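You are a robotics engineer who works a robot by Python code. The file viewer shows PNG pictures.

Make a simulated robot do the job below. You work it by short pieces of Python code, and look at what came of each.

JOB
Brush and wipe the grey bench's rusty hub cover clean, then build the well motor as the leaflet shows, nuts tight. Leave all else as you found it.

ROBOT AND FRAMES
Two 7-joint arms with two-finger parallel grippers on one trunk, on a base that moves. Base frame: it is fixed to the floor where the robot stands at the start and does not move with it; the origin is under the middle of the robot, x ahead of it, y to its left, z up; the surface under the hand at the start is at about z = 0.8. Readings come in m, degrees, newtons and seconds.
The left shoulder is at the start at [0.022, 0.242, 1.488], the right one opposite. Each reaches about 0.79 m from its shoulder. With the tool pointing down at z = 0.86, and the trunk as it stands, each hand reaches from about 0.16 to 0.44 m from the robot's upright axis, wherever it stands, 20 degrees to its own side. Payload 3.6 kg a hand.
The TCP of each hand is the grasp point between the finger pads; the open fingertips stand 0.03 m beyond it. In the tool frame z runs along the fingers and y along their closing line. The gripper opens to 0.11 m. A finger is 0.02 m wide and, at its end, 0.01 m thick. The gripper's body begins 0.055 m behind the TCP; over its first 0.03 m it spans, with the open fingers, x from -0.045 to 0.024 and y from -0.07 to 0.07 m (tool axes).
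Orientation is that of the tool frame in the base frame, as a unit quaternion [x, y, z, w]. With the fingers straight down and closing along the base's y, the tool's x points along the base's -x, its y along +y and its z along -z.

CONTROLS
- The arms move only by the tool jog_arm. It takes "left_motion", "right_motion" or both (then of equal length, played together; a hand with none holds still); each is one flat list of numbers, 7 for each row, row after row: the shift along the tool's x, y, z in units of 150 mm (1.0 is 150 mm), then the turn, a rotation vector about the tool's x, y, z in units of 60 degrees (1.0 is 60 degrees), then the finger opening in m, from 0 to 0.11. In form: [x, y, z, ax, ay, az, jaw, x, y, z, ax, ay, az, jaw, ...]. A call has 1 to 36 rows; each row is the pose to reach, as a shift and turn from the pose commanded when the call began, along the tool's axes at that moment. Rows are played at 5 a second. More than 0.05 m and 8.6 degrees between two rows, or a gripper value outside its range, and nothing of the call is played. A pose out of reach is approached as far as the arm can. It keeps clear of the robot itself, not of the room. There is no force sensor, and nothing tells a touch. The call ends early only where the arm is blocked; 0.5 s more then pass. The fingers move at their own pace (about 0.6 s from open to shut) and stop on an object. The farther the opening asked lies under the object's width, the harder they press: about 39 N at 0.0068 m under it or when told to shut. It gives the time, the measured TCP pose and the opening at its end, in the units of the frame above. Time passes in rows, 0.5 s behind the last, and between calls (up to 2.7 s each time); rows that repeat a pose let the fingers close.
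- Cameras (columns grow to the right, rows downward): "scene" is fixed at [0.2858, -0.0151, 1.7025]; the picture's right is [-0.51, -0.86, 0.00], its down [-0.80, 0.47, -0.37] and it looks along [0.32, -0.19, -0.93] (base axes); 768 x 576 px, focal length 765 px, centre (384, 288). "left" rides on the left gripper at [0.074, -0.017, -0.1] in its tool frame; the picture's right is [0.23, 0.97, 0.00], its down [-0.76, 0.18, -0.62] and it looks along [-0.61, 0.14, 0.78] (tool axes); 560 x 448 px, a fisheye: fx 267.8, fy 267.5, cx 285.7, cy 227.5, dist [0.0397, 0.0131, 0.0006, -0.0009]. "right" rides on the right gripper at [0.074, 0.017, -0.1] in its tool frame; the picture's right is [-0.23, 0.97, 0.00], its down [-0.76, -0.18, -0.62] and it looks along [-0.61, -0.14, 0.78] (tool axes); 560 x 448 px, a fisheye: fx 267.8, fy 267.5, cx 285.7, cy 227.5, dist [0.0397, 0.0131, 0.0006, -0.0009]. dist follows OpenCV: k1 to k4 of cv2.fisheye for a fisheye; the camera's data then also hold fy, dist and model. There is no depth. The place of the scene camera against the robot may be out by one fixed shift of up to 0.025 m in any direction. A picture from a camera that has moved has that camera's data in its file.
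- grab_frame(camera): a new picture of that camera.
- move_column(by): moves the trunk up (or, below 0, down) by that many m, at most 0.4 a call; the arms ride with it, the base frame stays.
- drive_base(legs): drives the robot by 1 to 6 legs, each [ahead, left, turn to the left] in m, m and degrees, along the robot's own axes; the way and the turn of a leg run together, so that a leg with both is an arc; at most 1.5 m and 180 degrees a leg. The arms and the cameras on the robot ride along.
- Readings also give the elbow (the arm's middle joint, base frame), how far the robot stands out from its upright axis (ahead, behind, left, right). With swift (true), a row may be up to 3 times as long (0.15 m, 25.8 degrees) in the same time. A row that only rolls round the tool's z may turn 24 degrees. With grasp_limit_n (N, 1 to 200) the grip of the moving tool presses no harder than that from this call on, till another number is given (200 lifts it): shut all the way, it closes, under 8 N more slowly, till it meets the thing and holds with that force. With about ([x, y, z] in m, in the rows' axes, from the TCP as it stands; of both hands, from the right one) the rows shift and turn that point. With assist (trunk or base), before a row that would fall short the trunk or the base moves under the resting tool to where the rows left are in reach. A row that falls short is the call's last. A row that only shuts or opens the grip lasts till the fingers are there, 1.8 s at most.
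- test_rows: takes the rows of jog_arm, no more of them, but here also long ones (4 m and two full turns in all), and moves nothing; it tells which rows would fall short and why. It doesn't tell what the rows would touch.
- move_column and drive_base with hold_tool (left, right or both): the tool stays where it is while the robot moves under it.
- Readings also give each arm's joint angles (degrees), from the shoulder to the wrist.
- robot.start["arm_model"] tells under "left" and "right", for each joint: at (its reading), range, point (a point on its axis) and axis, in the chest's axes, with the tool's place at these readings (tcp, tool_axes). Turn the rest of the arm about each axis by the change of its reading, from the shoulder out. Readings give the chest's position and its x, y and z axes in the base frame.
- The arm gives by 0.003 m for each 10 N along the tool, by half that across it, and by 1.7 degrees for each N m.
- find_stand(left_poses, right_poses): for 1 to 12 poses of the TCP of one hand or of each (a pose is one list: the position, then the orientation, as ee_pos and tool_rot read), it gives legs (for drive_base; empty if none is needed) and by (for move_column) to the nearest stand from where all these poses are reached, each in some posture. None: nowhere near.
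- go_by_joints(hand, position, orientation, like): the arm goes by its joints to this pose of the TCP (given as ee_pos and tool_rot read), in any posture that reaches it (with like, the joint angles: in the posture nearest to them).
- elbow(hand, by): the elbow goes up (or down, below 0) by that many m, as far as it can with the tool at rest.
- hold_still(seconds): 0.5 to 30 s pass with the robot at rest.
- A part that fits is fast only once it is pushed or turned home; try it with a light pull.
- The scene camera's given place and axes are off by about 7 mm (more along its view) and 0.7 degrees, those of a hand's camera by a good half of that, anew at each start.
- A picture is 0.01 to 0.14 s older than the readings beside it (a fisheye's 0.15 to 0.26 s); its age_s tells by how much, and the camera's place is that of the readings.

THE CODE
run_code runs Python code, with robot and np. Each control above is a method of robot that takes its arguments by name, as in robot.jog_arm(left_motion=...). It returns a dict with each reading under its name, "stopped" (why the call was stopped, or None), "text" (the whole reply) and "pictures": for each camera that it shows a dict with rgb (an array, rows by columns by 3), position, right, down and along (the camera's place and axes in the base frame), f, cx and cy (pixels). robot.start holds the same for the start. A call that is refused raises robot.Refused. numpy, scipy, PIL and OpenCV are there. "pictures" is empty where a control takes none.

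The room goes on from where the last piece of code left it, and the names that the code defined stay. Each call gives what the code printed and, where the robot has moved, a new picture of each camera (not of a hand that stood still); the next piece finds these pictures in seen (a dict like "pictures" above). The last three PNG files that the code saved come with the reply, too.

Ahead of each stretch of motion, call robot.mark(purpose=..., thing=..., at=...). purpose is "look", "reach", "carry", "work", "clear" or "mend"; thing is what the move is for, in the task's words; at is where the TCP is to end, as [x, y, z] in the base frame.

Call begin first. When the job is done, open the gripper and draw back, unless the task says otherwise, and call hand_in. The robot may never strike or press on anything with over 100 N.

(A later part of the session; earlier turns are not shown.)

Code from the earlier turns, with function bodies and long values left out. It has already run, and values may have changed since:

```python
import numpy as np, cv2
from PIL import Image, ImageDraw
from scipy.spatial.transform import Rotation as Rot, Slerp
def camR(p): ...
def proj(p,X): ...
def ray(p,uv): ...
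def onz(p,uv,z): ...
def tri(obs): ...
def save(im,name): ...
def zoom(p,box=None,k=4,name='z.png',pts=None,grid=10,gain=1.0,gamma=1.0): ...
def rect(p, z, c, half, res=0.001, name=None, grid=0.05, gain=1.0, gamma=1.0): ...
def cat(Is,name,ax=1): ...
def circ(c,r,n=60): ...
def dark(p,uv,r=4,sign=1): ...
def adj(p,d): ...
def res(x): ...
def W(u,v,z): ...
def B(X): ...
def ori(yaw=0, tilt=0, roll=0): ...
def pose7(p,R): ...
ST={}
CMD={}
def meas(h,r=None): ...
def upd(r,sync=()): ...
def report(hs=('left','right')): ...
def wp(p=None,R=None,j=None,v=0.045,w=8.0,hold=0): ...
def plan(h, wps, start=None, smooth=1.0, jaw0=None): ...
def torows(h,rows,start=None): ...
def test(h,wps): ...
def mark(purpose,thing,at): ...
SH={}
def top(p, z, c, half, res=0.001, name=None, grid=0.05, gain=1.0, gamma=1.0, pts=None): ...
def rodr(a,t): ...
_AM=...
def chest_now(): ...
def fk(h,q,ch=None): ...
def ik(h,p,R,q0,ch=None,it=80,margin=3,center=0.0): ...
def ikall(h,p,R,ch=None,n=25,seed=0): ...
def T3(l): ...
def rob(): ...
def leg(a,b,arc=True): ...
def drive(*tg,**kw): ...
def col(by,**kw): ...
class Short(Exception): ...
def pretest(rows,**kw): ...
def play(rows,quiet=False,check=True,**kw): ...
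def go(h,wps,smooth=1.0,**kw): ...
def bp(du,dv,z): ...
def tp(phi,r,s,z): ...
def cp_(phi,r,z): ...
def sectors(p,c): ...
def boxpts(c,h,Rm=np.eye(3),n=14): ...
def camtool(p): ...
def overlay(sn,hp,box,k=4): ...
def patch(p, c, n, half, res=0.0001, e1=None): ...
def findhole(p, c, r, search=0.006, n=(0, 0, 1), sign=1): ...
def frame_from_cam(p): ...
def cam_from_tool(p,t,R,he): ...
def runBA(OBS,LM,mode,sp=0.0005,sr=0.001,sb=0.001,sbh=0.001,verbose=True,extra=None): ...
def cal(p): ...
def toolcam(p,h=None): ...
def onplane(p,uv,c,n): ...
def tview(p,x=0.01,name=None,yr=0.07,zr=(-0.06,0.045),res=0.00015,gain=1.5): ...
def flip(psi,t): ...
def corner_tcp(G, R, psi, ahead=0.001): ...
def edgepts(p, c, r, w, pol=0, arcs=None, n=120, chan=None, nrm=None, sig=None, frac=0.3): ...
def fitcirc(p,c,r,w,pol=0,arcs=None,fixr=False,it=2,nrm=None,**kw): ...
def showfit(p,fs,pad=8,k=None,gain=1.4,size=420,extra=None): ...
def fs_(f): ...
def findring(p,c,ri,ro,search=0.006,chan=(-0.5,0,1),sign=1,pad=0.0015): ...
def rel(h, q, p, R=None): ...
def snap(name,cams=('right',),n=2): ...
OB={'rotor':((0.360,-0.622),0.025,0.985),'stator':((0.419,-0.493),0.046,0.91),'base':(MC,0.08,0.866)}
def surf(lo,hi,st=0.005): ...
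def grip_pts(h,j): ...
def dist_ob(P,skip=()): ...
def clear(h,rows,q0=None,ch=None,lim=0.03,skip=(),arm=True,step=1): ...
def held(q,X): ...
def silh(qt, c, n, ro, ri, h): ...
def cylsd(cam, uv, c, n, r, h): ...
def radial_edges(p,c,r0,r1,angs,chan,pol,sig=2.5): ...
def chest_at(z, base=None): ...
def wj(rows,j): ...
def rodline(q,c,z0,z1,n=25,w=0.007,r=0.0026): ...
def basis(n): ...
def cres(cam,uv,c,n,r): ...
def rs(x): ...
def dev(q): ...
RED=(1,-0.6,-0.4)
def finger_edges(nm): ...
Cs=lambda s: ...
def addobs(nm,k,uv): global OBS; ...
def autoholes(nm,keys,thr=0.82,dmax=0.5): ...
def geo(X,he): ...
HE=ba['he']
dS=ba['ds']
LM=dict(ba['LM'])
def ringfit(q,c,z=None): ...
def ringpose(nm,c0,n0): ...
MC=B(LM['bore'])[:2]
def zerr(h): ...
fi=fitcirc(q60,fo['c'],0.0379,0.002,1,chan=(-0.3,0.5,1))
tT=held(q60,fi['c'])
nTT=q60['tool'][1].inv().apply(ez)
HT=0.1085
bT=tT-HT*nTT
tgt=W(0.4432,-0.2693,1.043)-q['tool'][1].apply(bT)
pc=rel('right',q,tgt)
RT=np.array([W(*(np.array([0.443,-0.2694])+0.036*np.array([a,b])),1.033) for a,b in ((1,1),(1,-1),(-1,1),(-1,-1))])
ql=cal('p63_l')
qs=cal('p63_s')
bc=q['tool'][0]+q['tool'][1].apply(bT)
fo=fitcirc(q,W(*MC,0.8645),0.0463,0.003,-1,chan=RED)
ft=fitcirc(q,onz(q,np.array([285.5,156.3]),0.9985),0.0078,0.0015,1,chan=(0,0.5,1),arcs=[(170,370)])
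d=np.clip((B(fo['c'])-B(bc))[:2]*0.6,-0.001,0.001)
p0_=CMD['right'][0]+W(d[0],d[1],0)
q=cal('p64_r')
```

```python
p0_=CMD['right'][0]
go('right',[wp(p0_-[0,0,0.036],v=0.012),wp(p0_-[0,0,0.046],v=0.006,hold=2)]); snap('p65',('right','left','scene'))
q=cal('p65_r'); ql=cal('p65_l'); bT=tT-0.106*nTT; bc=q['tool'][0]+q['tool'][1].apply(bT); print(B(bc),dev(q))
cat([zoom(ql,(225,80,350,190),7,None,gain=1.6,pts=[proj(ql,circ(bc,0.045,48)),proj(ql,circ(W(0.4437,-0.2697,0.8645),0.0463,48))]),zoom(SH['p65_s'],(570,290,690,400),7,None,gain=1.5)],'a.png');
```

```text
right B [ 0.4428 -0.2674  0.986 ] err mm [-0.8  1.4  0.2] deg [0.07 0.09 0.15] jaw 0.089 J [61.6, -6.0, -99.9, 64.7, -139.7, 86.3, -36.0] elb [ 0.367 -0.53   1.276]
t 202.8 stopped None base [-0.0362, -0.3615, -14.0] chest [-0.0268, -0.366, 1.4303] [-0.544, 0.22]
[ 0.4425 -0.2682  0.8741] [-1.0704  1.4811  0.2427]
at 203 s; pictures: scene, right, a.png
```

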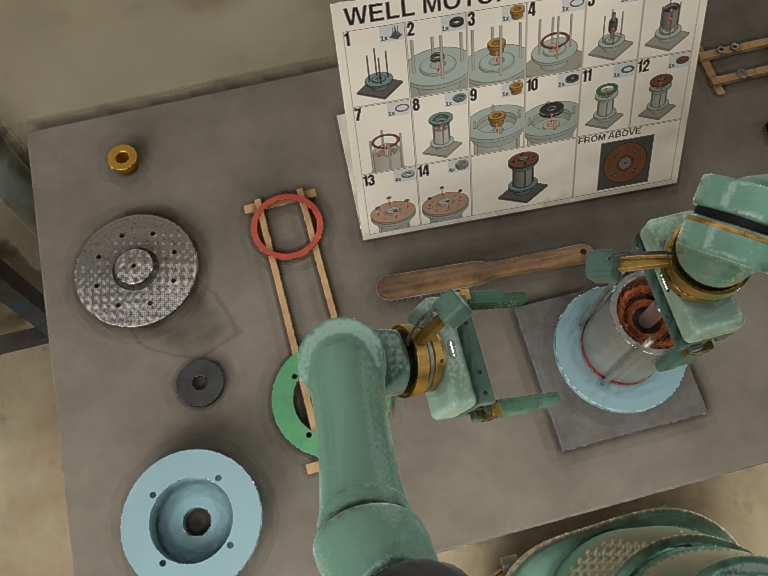

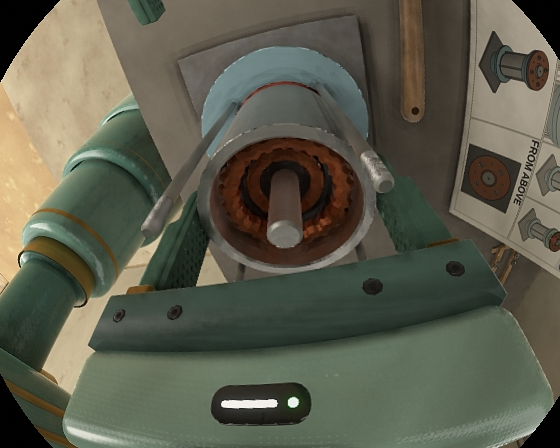

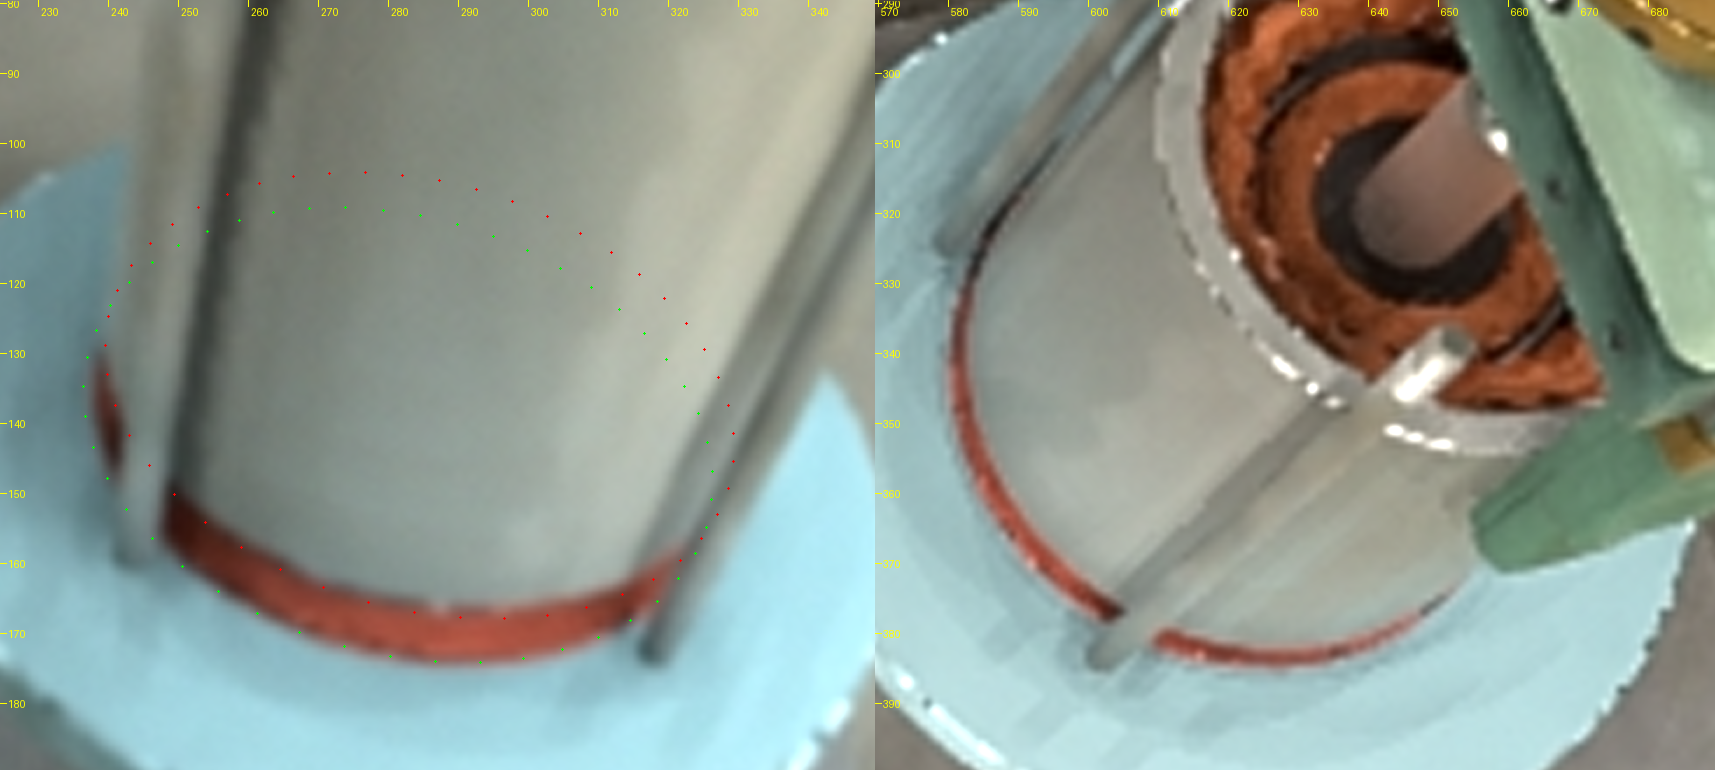

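```python
go('right',[wp(CMD['right'][0]+W(0.0003,-0.0003,-0.0135),v=0.004,hold=2)]); snap('p66',('right','left','scene'))
q=cal('p66_r'); ql=cal('p66_l'); bc=q['tool'][0]+q['tool'][1].apply(bT); print(B(bc),dev(q))
cat([zoom(ql,(225,110,350,190),7,None,gain=1.6),zoom(SH['p66_s'],(570,310,690,400),6,None,gain=1.5)],'a.png');
```

```text
right B [ 0.4419 -0.2664  0.9803] err mm [-2.   2.6  8. ] deg [0.   0.   0.06] jaw 0.089 J [60.9, -6.5, -100.1, 63.1, -139.7, 85.4, -36.4] elb [ 0.363 -0.526  1.272]
t 204.1 stopped None base [-0.0362, -0.3615, -14.0] chest [-0.0298, -0.366, 1.4299] [-0.544, 0.22]
[ 0.444  -0.2691  0.8682] [-0.1814  0.8791  7.7971]
at 204 s; pictures: scene, right, a.png
```

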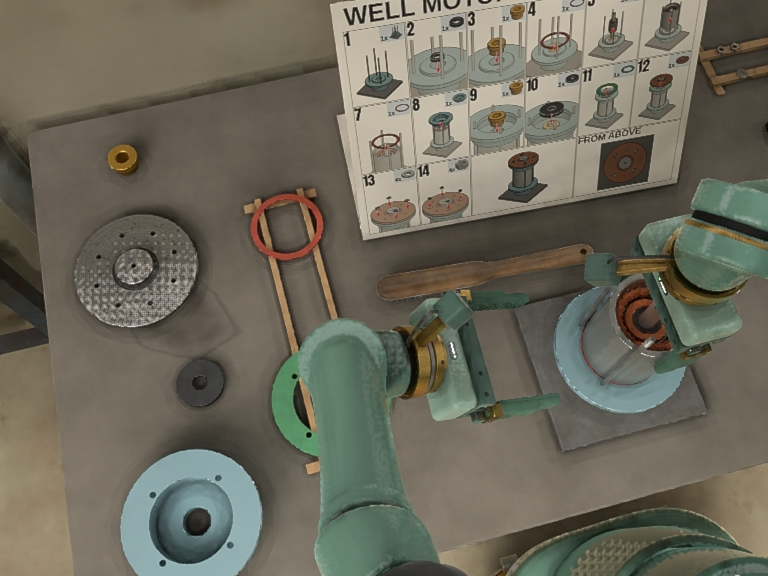

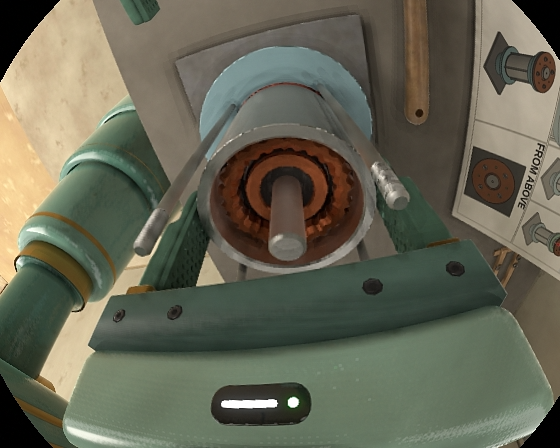

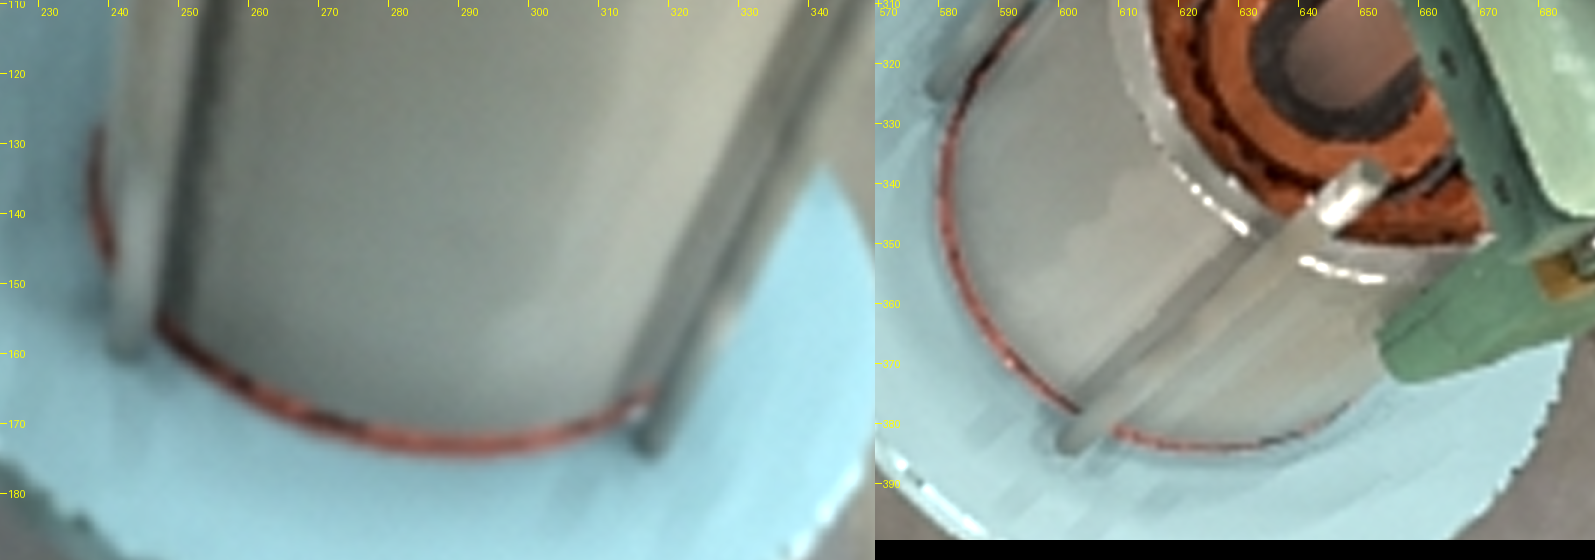

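```python
p0_=CMD['right'][0]+[0,0,0.0075]; mark('clear','stator',W(0.389,-0.62,1.04))
go('right',[wp(p0_,v=0.005,hold=1),wp(j=0.10,hold=1),wp(p0_+[0,0,0.02],v=0.012,hold=2)],quiet=True); snap('p67',('right',))
for k in ('rotor','shaft','stator'): OB.pop(k,None)
OB['stator']=(MC,0.046,0.975); OB['shaft']=(MC,0.008,1.0); OB['stand']=((0.362,-0.62),0.06,0.85)
obsR0=(W(0.389,-0.62,1.045),flip(73,55))
rows=plan('right',[wp(p0_+[0,0,0.09],v=0.035),wp(W(0.43,-0.42,1.09),ori(-95,-15)),wp(*obsR0,hold=1)]); q1=clear('right',rows); print(pretest({'right':rows}))
newb=(0.09,-0.11,-6); ch=chest_at(1.16,newb); obsR=(W(0.375,-0.415,1.045),flip(65,55))
print(ik('right',*obsR,q1,ch,center=5)); ql_=ST['left_joint angles']
for nm,p,R in (('now',W(0.50,0.065,0.94),flip(-100,66)),('o2',W(0.71,0.067,0.84),ori(0)),('motor',W(0.443,-0.27,1.07),ori(0)),('bell',W(0.44,0.237,0.855),ori(-90)),('bellpl',W(0.503,-0.27,1.09),ori(-90)),('bush',W(0.85,0.254,0.835),ori(0,35)),('cover',W(0.70,0.26,0.845),ori(0))):
    ql_,e=ik('left',p,R,ql_,ch,center=8); print(nm,ql_.round(),round(e,4),B(fk('left',ql_,ch)[2][3]).round(2))
q=cal('p67_r'); fi=fitcirc(q,W(*MC,0.974),0.0382,0.002,1,chan=(-0.3,0.5,1)); print(fs_(fi))
```

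```text
rows 12 ikerr 0.0002 q [  20.   76.  -65.  107.  -47.   31. -110.] elbow [ 0.16 -0.89  1.34] [(12.0, 'fing', 'stator', 0), (17.3, 'fing', 'rod1', 2), (17.6, 'fing', 'rod3', 2), (24.9, 'fing', 'rod2', 0), (26.7, 'fing', 'rod0', 0)]
(True, 'every row is in reach')
(array([ 45.1241, 118.7259, -50.8021, 141.    , -30.2015,  42.8597, -97.3127]), np.float64(0.00037057647530580227))
now [ 30.  69. -34. 114. 151. -72. 120.] 0.0 [0.29 0.4  1.05]
o2 [  70.   28.  -59.   68.   98. -115.   75.] 0.0 [0.47 0.22 1.03]
motor [ 120.   -9.  -90.   87.  144. -106.  135.] 0.0 [0.47 0.02 1.26]
bell [ 64.  91. -80. 134.  96. -84. -14.] 0.0 [0.25 0.43 1.15]
bellpl [ 115.   -9.  -84.   75.  144. -120.   42.] 0.0 [0.48 0.02 1.24]
bush [ 75.  37. -69.  41.  80. -51.  24.] 0.0 [0.46 0.26 1.06]
cover [  75.   51.  -70.   66.  107. -101.   50.] 0.0 [0.42 0.33 1.07]
c [ 442.96 -267.89  974.  ] r 39.34 n 55/77 rms 0.22
at 207 s; pictures: scene, right
```

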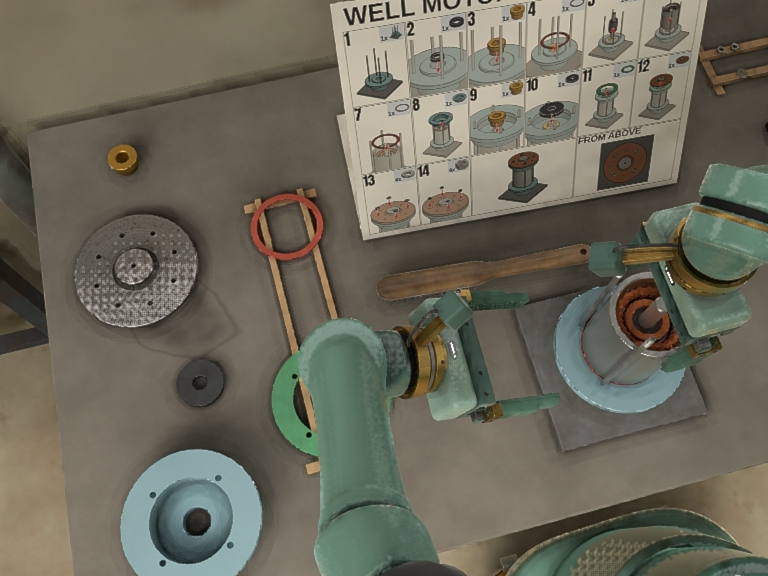

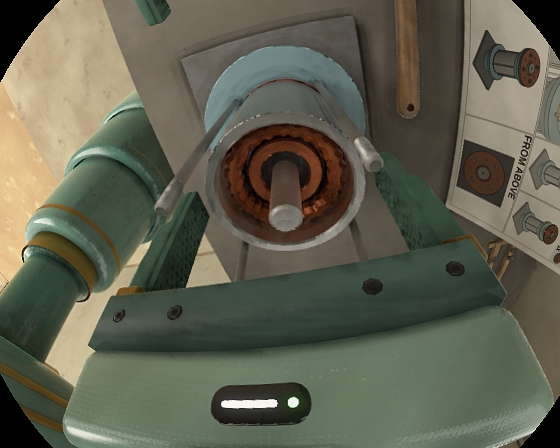

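```python
s=open('lib.py').read()
import inspect
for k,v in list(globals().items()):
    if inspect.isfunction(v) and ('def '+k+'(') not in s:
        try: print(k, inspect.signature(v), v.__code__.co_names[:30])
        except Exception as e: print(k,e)
print({k:np.round(B(v),4).tolist() if np.shape(v)==(3,) else v for k,v in LM.items()})
print(OB)
print(HE,dS)
import os
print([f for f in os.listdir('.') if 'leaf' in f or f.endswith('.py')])
report()
snap('q0',('scene','left','right'))
zoom(SH['q0_s'],None,1.5,'a.png',grid=50)
cat([zoom(SH['q0_l'],None,1.3,None,grid=50),zoom(SH['q0_r'],None,1.3,None,grid=50)],'b.png')
```

```text
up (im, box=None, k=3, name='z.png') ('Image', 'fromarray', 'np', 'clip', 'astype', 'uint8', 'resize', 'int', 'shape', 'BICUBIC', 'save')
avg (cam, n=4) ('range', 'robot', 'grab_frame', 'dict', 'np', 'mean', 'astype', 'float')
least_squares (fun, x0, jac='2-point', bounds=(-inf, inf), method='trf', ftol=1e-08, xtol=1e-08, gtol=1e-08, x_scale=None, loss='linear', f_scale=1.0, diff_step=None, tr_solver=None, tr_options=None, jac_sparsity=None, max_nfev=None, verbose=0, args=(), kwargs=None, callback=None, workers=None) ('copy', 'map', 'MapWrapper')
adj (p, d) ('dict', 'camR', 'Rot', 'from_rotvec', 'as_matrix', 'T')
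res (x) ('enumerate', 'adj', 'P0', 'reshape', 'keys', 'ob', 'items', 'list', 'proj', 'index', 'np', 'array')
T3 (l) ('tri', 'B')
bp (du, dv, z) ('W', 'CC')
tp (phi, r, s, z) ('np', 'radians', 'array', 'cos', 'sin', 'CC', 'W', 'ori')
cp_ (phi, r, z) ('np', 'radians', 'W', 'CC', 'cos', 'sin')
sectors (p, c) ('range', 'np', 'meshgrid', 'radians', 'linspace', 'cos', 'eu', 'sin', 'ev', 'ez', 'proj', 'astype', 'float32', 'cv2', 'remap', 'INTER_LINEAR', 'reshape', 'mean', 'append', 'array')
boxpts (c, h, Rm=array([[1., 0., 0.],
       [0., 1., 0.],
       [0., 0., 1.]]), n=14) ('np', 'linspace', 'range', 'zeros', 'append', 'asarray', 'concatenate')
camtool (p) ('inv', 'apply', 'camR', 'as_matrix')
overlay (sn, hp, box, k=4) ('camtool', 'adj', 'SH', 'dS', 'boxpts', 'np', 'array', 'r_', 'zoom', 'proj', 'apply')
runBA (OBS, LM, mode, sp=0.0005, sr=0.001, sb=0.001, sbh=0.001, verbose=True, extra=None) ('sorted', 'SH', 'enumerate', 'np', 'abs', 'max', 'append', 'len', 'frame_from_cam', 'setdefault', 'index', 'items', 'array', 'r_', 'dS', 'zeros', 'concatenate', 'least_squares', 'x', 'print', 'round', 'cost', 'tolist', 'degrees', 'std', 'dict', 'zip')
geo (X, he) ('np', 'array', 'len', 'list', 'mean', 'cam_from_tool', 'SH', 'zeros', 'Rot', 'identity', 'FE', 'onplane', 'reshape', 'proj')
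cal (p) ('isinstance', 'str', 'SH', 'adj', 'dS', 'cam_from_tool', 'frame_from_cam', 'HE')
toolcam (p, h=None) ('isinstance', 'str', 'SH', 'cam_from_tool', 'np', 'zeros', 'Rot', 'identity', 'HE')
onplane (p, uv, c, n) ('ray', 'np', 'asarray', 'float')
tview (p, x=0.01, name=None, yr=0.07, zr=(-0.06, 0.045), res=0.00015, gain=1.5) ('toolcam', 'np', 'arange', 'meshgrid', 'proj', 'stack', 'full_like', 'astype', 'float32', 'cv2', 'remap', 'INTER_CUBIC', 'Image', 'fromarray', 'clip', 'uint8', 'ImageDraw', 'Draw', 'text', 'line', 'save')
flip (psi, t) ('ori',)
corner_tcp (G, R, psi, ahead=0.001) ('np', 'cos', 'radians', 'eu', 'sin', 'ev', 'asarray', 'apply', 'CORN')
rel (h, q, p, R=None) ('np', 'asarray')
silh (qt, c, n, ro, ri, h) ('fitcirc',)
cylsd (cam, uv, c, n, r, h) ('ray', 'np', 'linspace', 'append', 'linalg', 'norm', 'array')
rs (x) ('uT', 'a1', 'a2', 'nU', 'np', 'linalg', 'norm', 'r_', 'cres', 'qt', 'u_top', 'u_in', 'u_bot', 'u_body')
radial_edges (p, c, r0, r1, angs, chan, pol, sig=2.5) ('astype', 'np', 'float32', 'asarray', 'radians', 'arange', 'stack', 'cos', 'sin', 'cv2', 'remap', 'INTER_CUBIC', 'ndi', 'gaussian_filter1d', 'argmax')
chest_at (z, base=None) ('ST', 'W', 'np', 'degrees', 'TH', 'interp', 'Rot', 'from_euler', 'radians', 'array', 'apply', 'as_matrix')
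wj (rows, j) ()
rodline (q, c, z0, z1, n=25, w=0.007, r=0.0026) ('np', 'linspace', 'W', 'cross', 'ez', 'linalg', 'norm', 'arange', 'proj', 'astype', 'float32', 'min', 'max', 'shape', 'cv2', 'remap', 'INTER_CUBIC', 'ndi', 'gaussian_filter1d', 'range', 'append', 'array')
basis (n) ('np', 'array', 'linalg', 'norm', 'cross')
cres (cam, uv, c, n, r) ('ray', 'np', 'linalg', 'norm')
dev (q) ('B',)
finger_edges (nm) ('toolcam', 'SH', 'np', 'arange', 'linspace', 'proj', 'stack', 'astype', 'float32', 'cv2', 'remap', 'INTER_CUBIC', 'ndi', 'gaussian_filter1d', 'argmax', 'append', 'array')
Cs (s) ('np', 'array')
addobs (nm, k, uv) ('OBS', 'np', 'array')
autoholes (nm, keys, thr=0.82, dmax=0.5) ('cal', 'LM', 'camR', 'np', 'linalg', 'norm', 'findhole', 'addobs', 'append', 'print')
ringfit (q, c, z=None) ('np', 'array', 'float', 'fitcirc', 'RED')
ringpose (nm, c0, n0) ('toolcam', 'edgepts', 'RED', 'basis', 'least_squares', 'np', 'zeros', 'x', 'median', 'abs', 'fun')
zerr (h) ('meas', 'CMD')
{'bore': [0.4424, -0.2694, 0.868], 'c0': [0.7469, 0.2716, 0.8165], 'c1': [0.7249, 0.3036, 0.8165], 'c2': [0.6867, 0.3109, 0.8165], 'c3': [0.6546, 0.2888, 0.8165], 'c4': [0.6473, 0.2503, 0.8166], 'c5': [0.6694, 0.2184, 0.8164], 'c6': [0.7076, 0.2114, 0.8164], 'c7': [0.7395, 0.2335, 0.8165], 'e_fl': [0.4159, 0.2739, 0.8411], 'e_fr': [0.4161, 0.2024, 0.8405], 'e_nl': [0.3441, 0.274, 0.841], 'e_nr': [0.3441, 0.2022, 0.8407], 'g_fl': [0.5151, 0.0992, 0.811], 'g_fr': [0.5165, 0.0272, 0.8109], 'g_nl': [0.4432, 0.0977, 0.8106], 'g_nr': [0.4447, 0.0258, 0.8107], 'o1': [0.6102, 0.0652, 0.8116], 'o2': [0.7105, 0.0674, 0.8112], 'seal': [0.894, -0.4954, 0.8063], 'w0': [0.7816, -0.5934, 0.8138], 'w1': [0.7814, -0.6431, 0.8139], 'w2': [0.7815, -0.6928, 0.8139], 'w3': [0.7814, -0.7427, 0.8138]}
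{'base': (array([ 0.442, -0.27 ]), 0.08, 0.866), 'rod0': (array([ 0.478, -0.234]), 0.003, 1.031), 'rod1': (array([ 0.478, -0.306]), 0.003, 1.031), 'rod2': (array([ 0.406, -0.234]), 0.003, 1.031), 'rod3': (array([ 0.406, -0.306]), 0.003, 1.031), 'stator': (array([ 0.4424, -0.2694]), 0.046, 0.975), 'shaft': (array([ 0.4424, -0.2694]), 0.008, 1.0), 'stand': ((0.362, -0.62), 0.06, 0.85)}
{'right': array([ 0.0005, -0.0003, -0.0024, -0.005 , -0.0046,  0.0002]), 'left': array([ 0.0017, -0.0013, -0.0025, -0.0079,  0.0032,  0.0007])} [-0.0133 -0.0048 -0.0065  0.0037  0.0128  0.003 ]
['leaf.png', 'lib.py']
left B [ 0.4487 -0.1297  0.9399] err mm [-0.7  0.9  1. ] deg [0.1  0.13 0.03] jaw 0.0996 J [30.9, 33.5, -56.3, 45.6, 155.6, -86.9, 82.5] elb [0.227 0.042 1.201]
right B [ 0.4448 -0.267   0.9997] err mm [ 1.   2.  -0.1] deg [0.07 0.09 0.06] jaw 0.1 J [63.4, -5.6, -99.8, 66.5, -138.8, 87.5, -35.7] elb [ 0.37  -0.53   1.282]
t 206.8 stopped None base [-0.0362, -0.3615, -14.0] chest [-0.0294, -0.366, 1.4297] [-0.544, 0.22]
at 207 s; pictures: a.png, b.png
```

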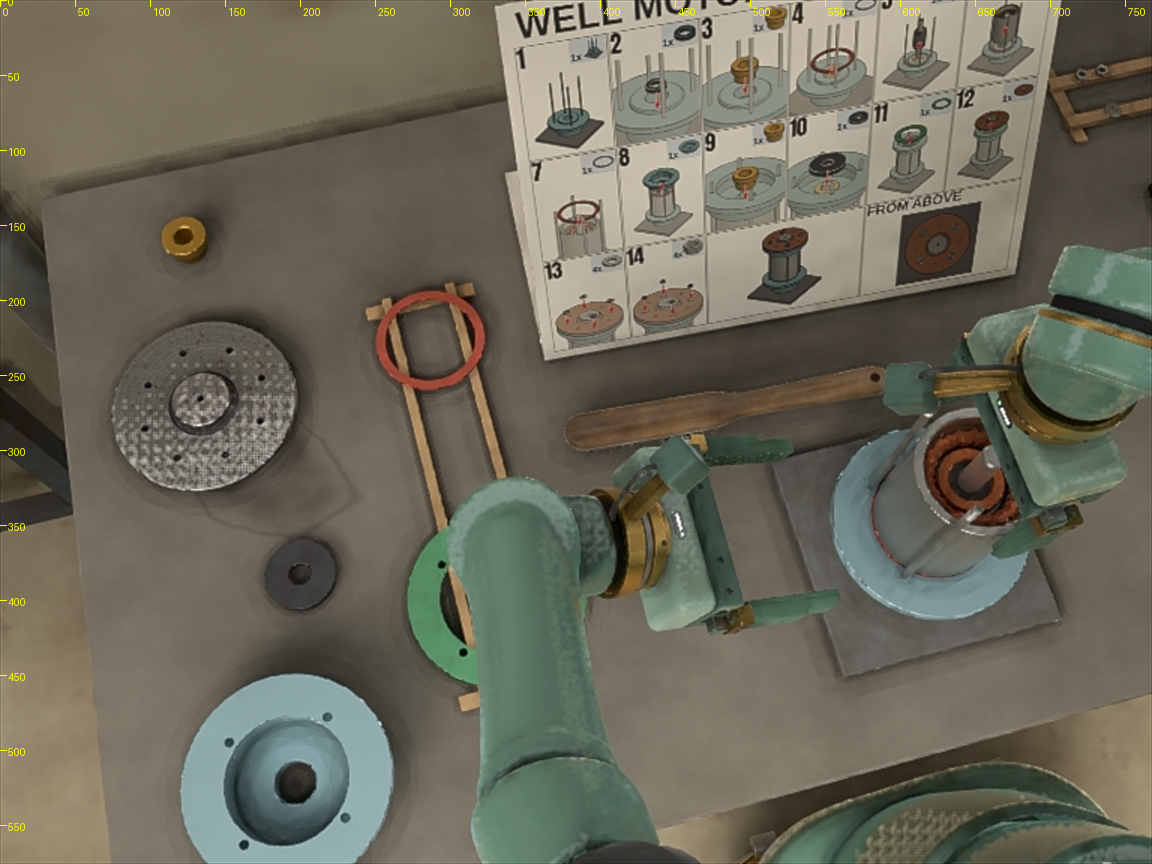

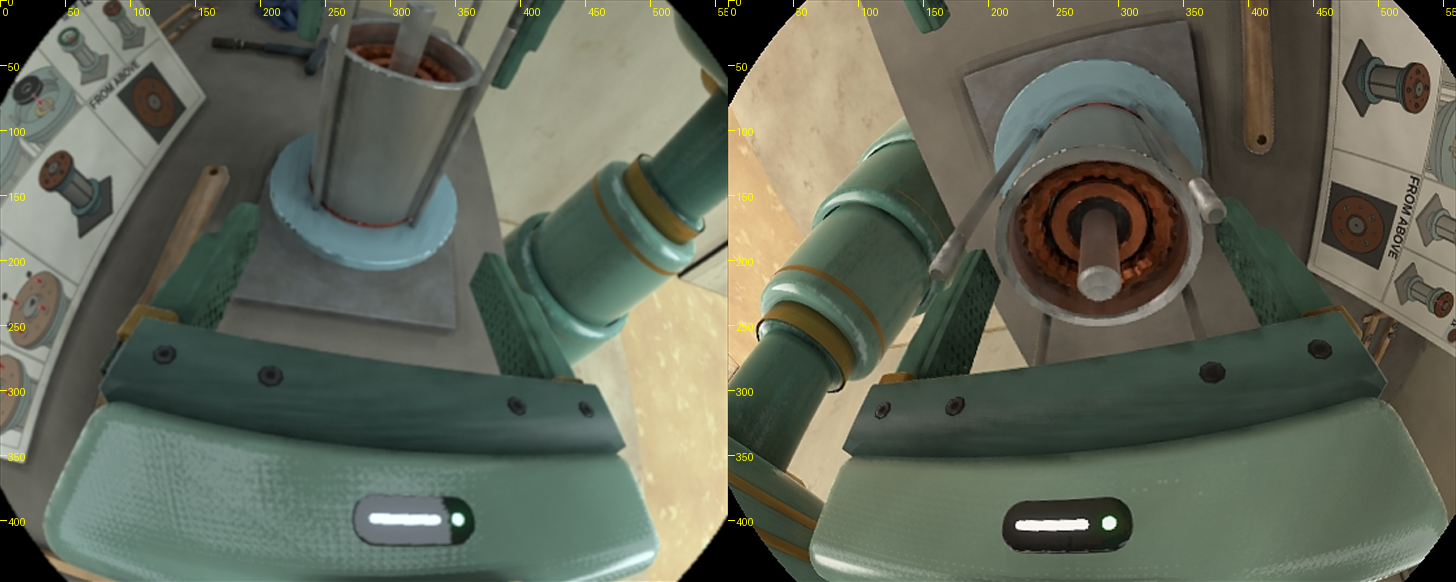

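```python
I=Image.open('leaf.png'); print(I.size); I.save('a.png')
print(len(rows)); 
for r_ in rows: print(B(r_[0]).round(3), np.round(B(r_[1].apply([0,0,1])),2), r_[2])
```

```text
(1560, 1000)
12
[ 0.444 -0.269  1.017] [ 0.  0. -1.] 0.1
[ 0.444 -0.269  1.05 ] [ 0.  0. -1.] 0.1
[ 0.442 -0.288  1.072] [ 0.    0.03 -1.  ] 0.1
[ 0.438 -0.33   1.078] [ 0.01  0.11 -0.99] 0.1
[ 0.434 -0.373  1.084] [ 0.01  0.18 -0.98] 0.1
[ 0.43  -0.415  1.088] [ 0.02  0.26 -0.97] 0.1
[ 0.423 -0.453  1.082] [ 0.05  0.37 -0.93] 0.1
[ 0.416 -0.49   1.074] [ 0.09  0.48 -0.87] 0.1
[ 0.408 -0.527  1.066] [ 0.13  0.58 -0.8 ] 0.1
[ 0.4   -0.564  1.057] [ 0.17  0.67 -0.72] 0.1
[ 0.393 -0.601  1.049] [ 0.22  0.75 -0.63] 0.1
[ 0.389 -0.62   1.045] [ 0.24  0.78 -0.57] 0.1
at 207 s; pictures: a.png
```

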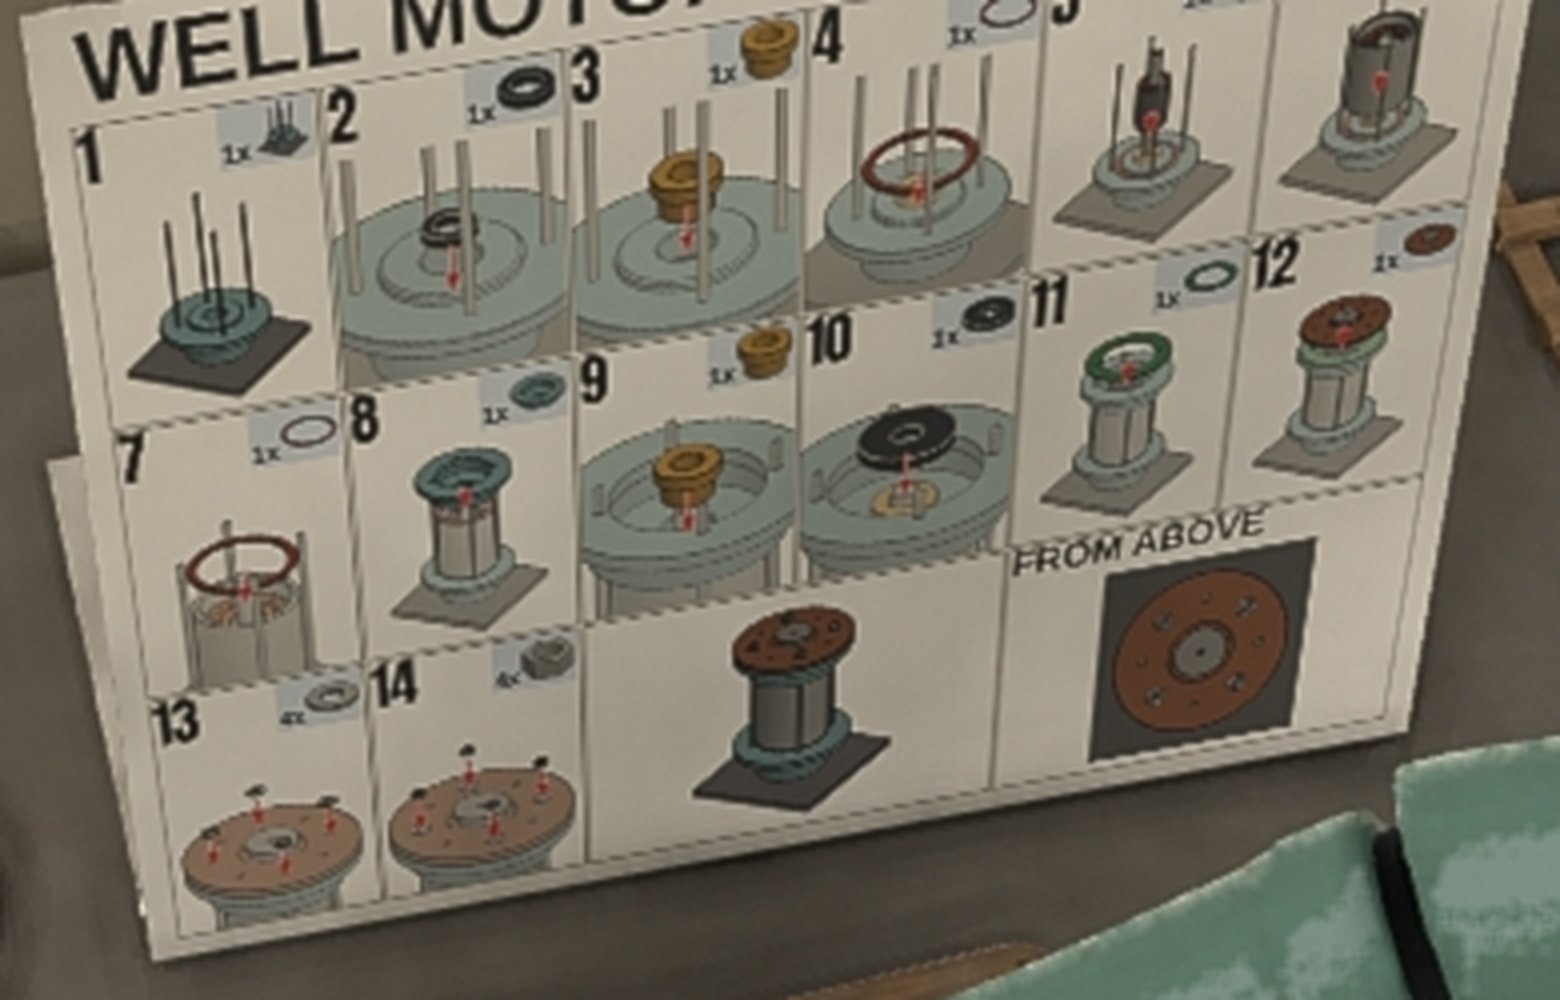

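```python
obsR=(W(0.41,-0.42,1.045),flip(80,55))
p0=B(CMD['right'][0])
rowsR=plan('right',[wp(W(p0[0],p0[1],1.075),v=0.035),wp(W(0.43,-0.35,1.085),Slerp([0,1],Rot.concatenate([CMD['right'][1],obsR[1]]))(0.45)),wp(*obsR)])
rowsL=plan('left',[wp(W(0.48,-0.09,0.96),ori(8))])
print(len(rowsR),len(rowsL))
qR=clear('right',rowsR); qL=clear('left',rowsL)
print(pretest({'right':rowsR+[rowsR[-1]]*max(0,len(rowsL)-len(rowsR)),'left':rowsL+[rowsL[-1]]*max(0,len(rowsR)-len(rowsL))}))
for z,b in ((1.43,(0.078,-0.23,-2)),(1.43,(0.09,-0.11,-6)),(1.3,(0.09,-0.11,-6)),(1.16,(0.09,-0.11,-6))):
    qR,e=ik('right',*obsR,qR,chest_at(z,b)); print(qR.round(),e, B(fk('right',qR,chest_at(z,b))[2][3]).round(2))
print(_AM['right']['rg'],_AM['left']['rg'])
```

```text
11 14
rows 11 ikerr 0.0001 q [  36.   48.  -76.  109. -109.   29.  -46.] elbow [ 0.24 -0.81  1.25] [(11.1, 'fing', 'stator', 0), (18.9, 'fing', 'rod1', 3), (21.3, 'fing', 'rod3', 3), (24.9, 'fing', 'rod2', 0), (26.7, 'fing', 'rod0', 0)]
rows 14 ikerr 0.0000 q [ 49.  41. -79.  84.  84. -83.  75.] elbow [0.27 0.07 1.26] []
(True, 'every row is in reach')
[ 32.  62. -70. 107. -73.  37. -89.] 5.450330265636179e-05 [ 0.19 -0.74  1.29]
[  30.   68.  -64.   94.  -62.   57. -117.] 0.00010684849943118755 [ 0.15 -0.64  1.31]
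[  38.   84.  -58.  115.  -61.   58. -103.] 0.00013788851524254757 [ 0.13 -0.67  1.26]
[ 50.  99. -45. 127. -52.  67. -94.] 0.00012058373002292515 [ 0.11 -0.67  1.19]
[[ -66.  170.]
 [ -23.  147.]
 [-147.  147.]
 [   2.  144.]
 [-164.  164.]
 [-164.  164.]
 [-172.  172.]] [[ -66.  170.]
 [ -23.  147.]
 [-147.  147.]
 [   2.  144.]
 [-164.  164.]
 [-164.  164.]
 [-172.  172.]]
at 207 s; pictures: scene
```

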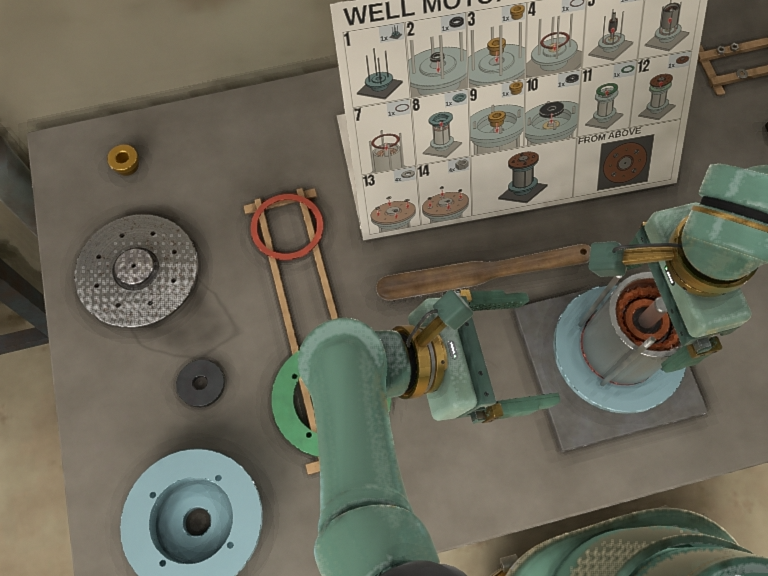

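```python
rowsR=plan('right',[wp(W(p0[0],p0[1],1.085),v=0.035),wp(W(0.43,-0.35,1.09),Slerp([0,1],Rot.concatenate([CMD['right'][1],obsR[1]]))(0.45)),wp(*obsR)])
mark('clear','stator',obsR[0])
play({'right':rowsR,'left':rowsL})
```

```text
right B [ 0.41   -0.418   1.0459] err mm [-0.   2.   0.9] deg [-0.04 -0.05 -0.31] jaw 0.1 J [33.9, 48.0, -74.1, 109.5, -110.6, 29.9, -45.8] elb [ 0.241 -0.806  1.245]
left B [ 0.4788 -0.0914  0.9629] err mm [-1.2 -1.4  2.9] deg [ 0.11  0.02 -0.26] jaw 0.0996 J [45.1, 40.4, -73.3, 84.4, 82.1, -86.3, 74.7] elb [0.259 0.071 1.256]
t 210.0 stopped None base [-0.0362, -0.3615, -14.0] chest [-0.0291, -0.3653, 1.4307] [-0.544, 0.22]
at 210 s; pictures: scene, right, left
```

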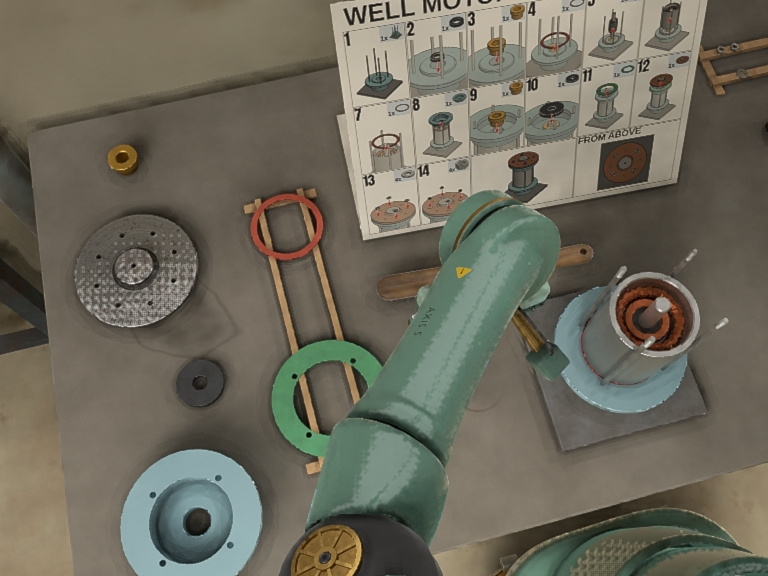

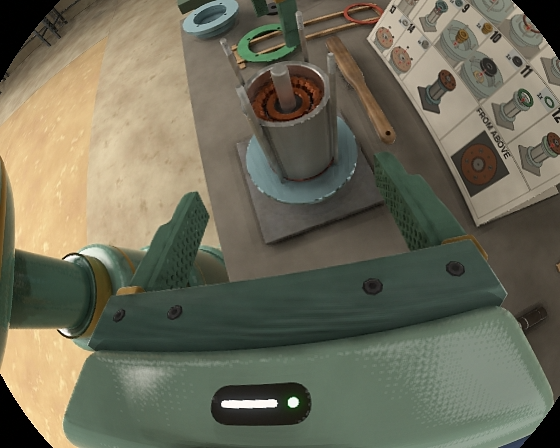

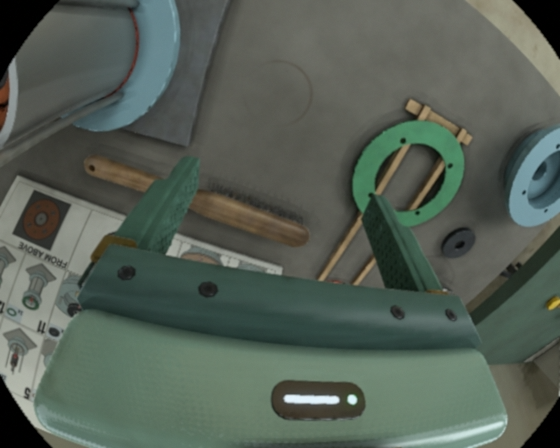

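```python
snap('q1',('scene','left','right'))
mark('reach','second O-ring',W(0.54,0.10,0.96))
r=drive((0.09,-0.11,-6),hold_tool='right'); print(r['text'])
```

```text
legs [[0.017, 0.248, -8.0]] robot [ 0.0932 -0.107  -5.8   ]
left B [0.537  0.0993 0.9628] err mm [0. 0. 0.] deg [0. 0. 0.] jaw 0.0996 J [45.1, 40.4, -73.3, 84.3, 82.2, -86.3, 74.7] elb [0.344 0.287 1.254]
right B [ 0.4094 -0.4167  1.0459] err mm [0. 0. 0.] deg [0. 0. 0.] jaw 0.1 J [26.6, 66.1, -59.9, 93.2, -65.4, 58.2, -115.3] elb [ 0.142 -0.635  1.303]
t 215.8 stopped None base [0.0601, -0.1285, -21.8] chest [0.063, -0.1333, 1.4321] [-0.545, 0.218]
clock: 215.8
left_ee_pos: [0.5436, -0.0526, 0.9628]
left_tool_rot: [0.14, 0.99, 0.0, 0.0]
left_gripper_width: 0.0996
left_joint angles: [45.1, 40.4, -73.3, 84.3, 82.2, -86.3, 74.7]
left_elbow: [0.4101, 0.1806, 1.2542]
right_ee_pos: [0.2787, -0.5134, 1.0459]
right_tool_rot: [0.751, 0.471, 0.393, -0.245]
right_gripper_width: 0.1
right_joint angles: [26.6, 66.1, -59.9, 93.2, -65.4, 58.2, -115.3]
right_elbow: [-0.038, -0.6494, 1.3032]
trunk travel left (down, up): [-0.545, 0.218]
robot x, y, heading: [0.0601, -0.1285, -21.8]
stands out: [0.478, 0.325, 0.497, 0.586]
chest position: [0.063, -0.1333, 1.4321]
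chest axes: [[0.9283, -0.3716, -0.0161], [0.3716, 0.9284, -0.0001], [0.015, -0.0059, 0.9999]]
at 216 s; pictures: scene, left
```

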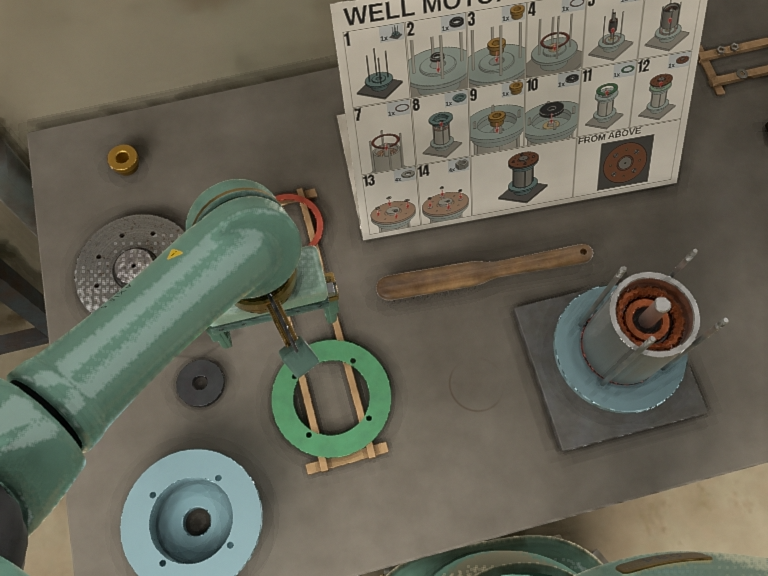

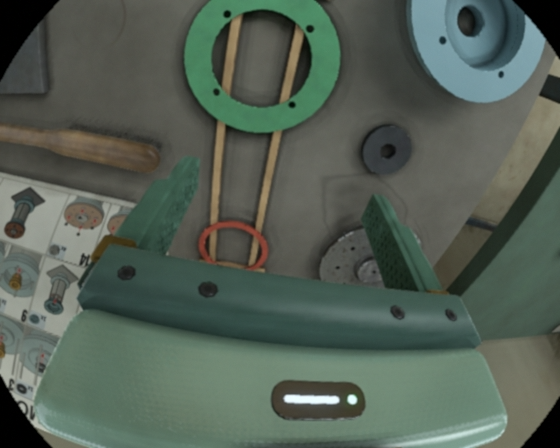

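```python
snap('q2',('scene','left','right'))
r=col(-0.27,hold_tool='both')
snap('q3',('scene','left','right'))
zoom(SH['q3_r'],None,1.5,'a.png',grid=50)
```

```text
left B [0.5366 0.0988 0.9641] err mm [0. 0. 0.] deg [0. 0. 0.] jaw 0.0996 J [82.4, 58.1, -70.3, 122.5, 127.2, -122.6, 110.5] elb [0.407 0.352 1.109]
right B [ 0.4103 -0.4157  1.0455] err mm [0. 0. 0.] deg [0. 0. 0.] jaw 0.1 J [45.7, 99.8, -41.5, 128.2, -51.1, 65.2, -93.7] elb [ 0.112 -0.669  1.197]
t 220.4 stopped None base [0.0601, -0.1285, -21.8] chest [0.1147, -0.1542, 1.162] [-0.275, 0.488]
[[0.9147, -0.3661, -0.1713], [0.3716, 0.9284, 0.0001], [0.1591, -0.0637, 0.9852]] [0.477, 0.325, 0.562, 0.622]
at 220 s; pictures: scene, a.png
```

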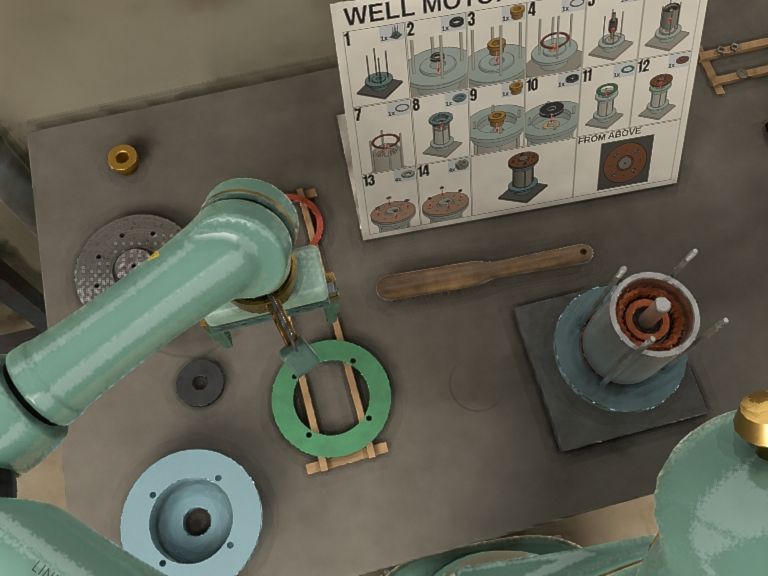

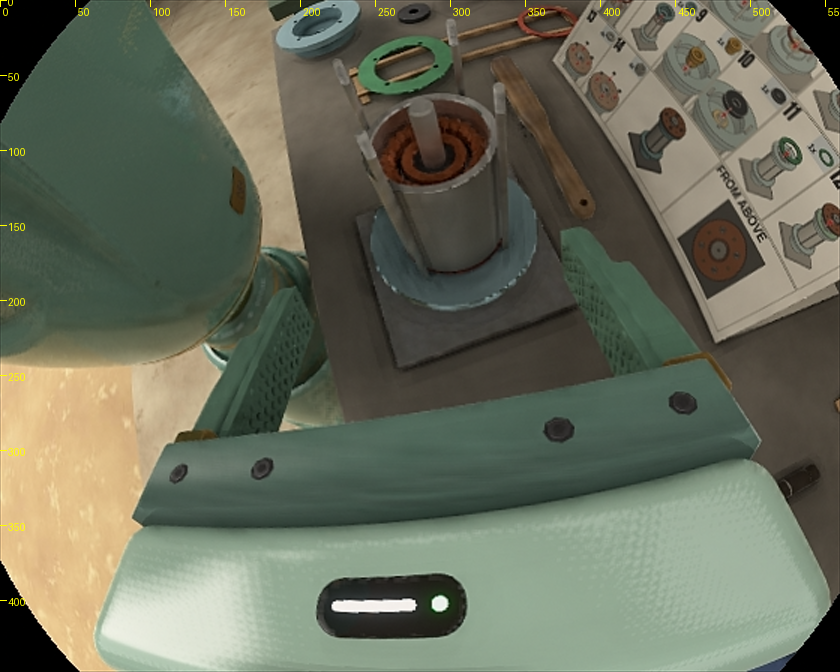

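```python
o2=B(LM['o2'])
rows=plan('left',[wp(W(o2[0]-0.01,o2[1],0.885),ori(0),0.105),wp(W(o2[0],o2[1],0.862),v=0.02),wp(W(o2[0],o2[1],0.856),v=0.008,hold=2)])
clear('left',rows,lim=0.04); print(pretest({'left':rows}))
```

```text
rows 9 ikerr 0.0000 q [  74.   30.  -64.   68.  102. -113.   76.] elbow [0.47 0.23 1.05] [(25.4, 'fing', 'leaflet', 5), (26.0, 'fing', 'table', 7), (27.4, 'body', 'leaflet', 6), (37.5, 'wrist', 'leaflet', 5)]
(True, 'every row is in reach')
at 220 s; pictures: scene
```

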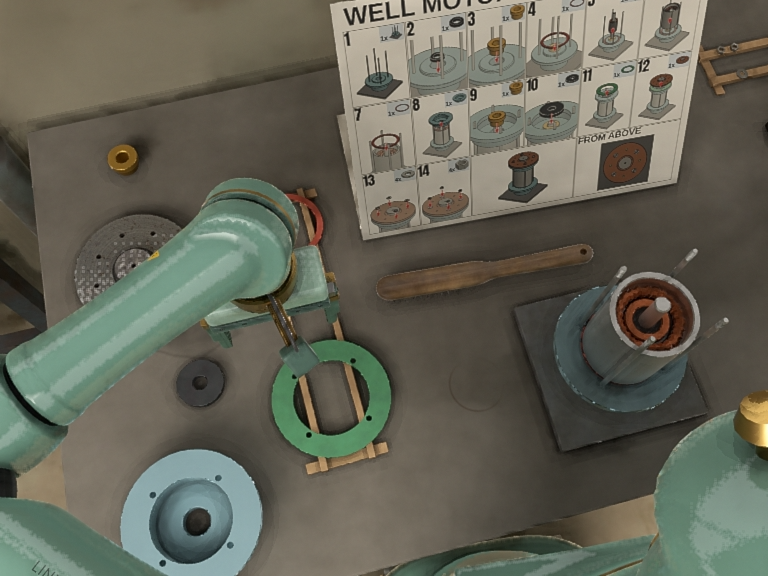

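```python
mark('reach','second O-ring',W(o2[0],o2[1],0.839))
play({'left':rows})
snap('q4',('left','scene'))
q=cal('q4_l'); dev(q)
f=ringfit(q,LM['o2']); print(f if not isinstance(f,(list,tuple)) else [fs_(x) if isinstance(x,dict) else x for x in f])
top(q,0.811,o2[:2],0.07,0.0002,'a.png',grid=0.02,gain=1.3)
```

```text
left B [0.7109 0.0674 0.8544] err mm [ 0.4 -0.1 -1.6] deg [ 0.1   0.13 -0.1 ] jaw 0.1045 J [74.8, 30.2, -66.2, 68.3, 102.6, -111.6, 75.3] elb [0.47  0.225 1.05 ]
t 222.3 stopped None base [0.0601, -0.1285, -21.8] chest [0.1143, -0.1541, 1.1621] [-0.275, 0.488]
[array([ 0.7   , -0.1302,  0.8112]), 'c [708.98  67.8  811.16] r 45.63 n 116/120 rms 0.18', 'c [708.61  67.8  811.16] r 37.64 n 110/120 rms 0.16']
at 222 s; pictures: scene, left, a.png
```

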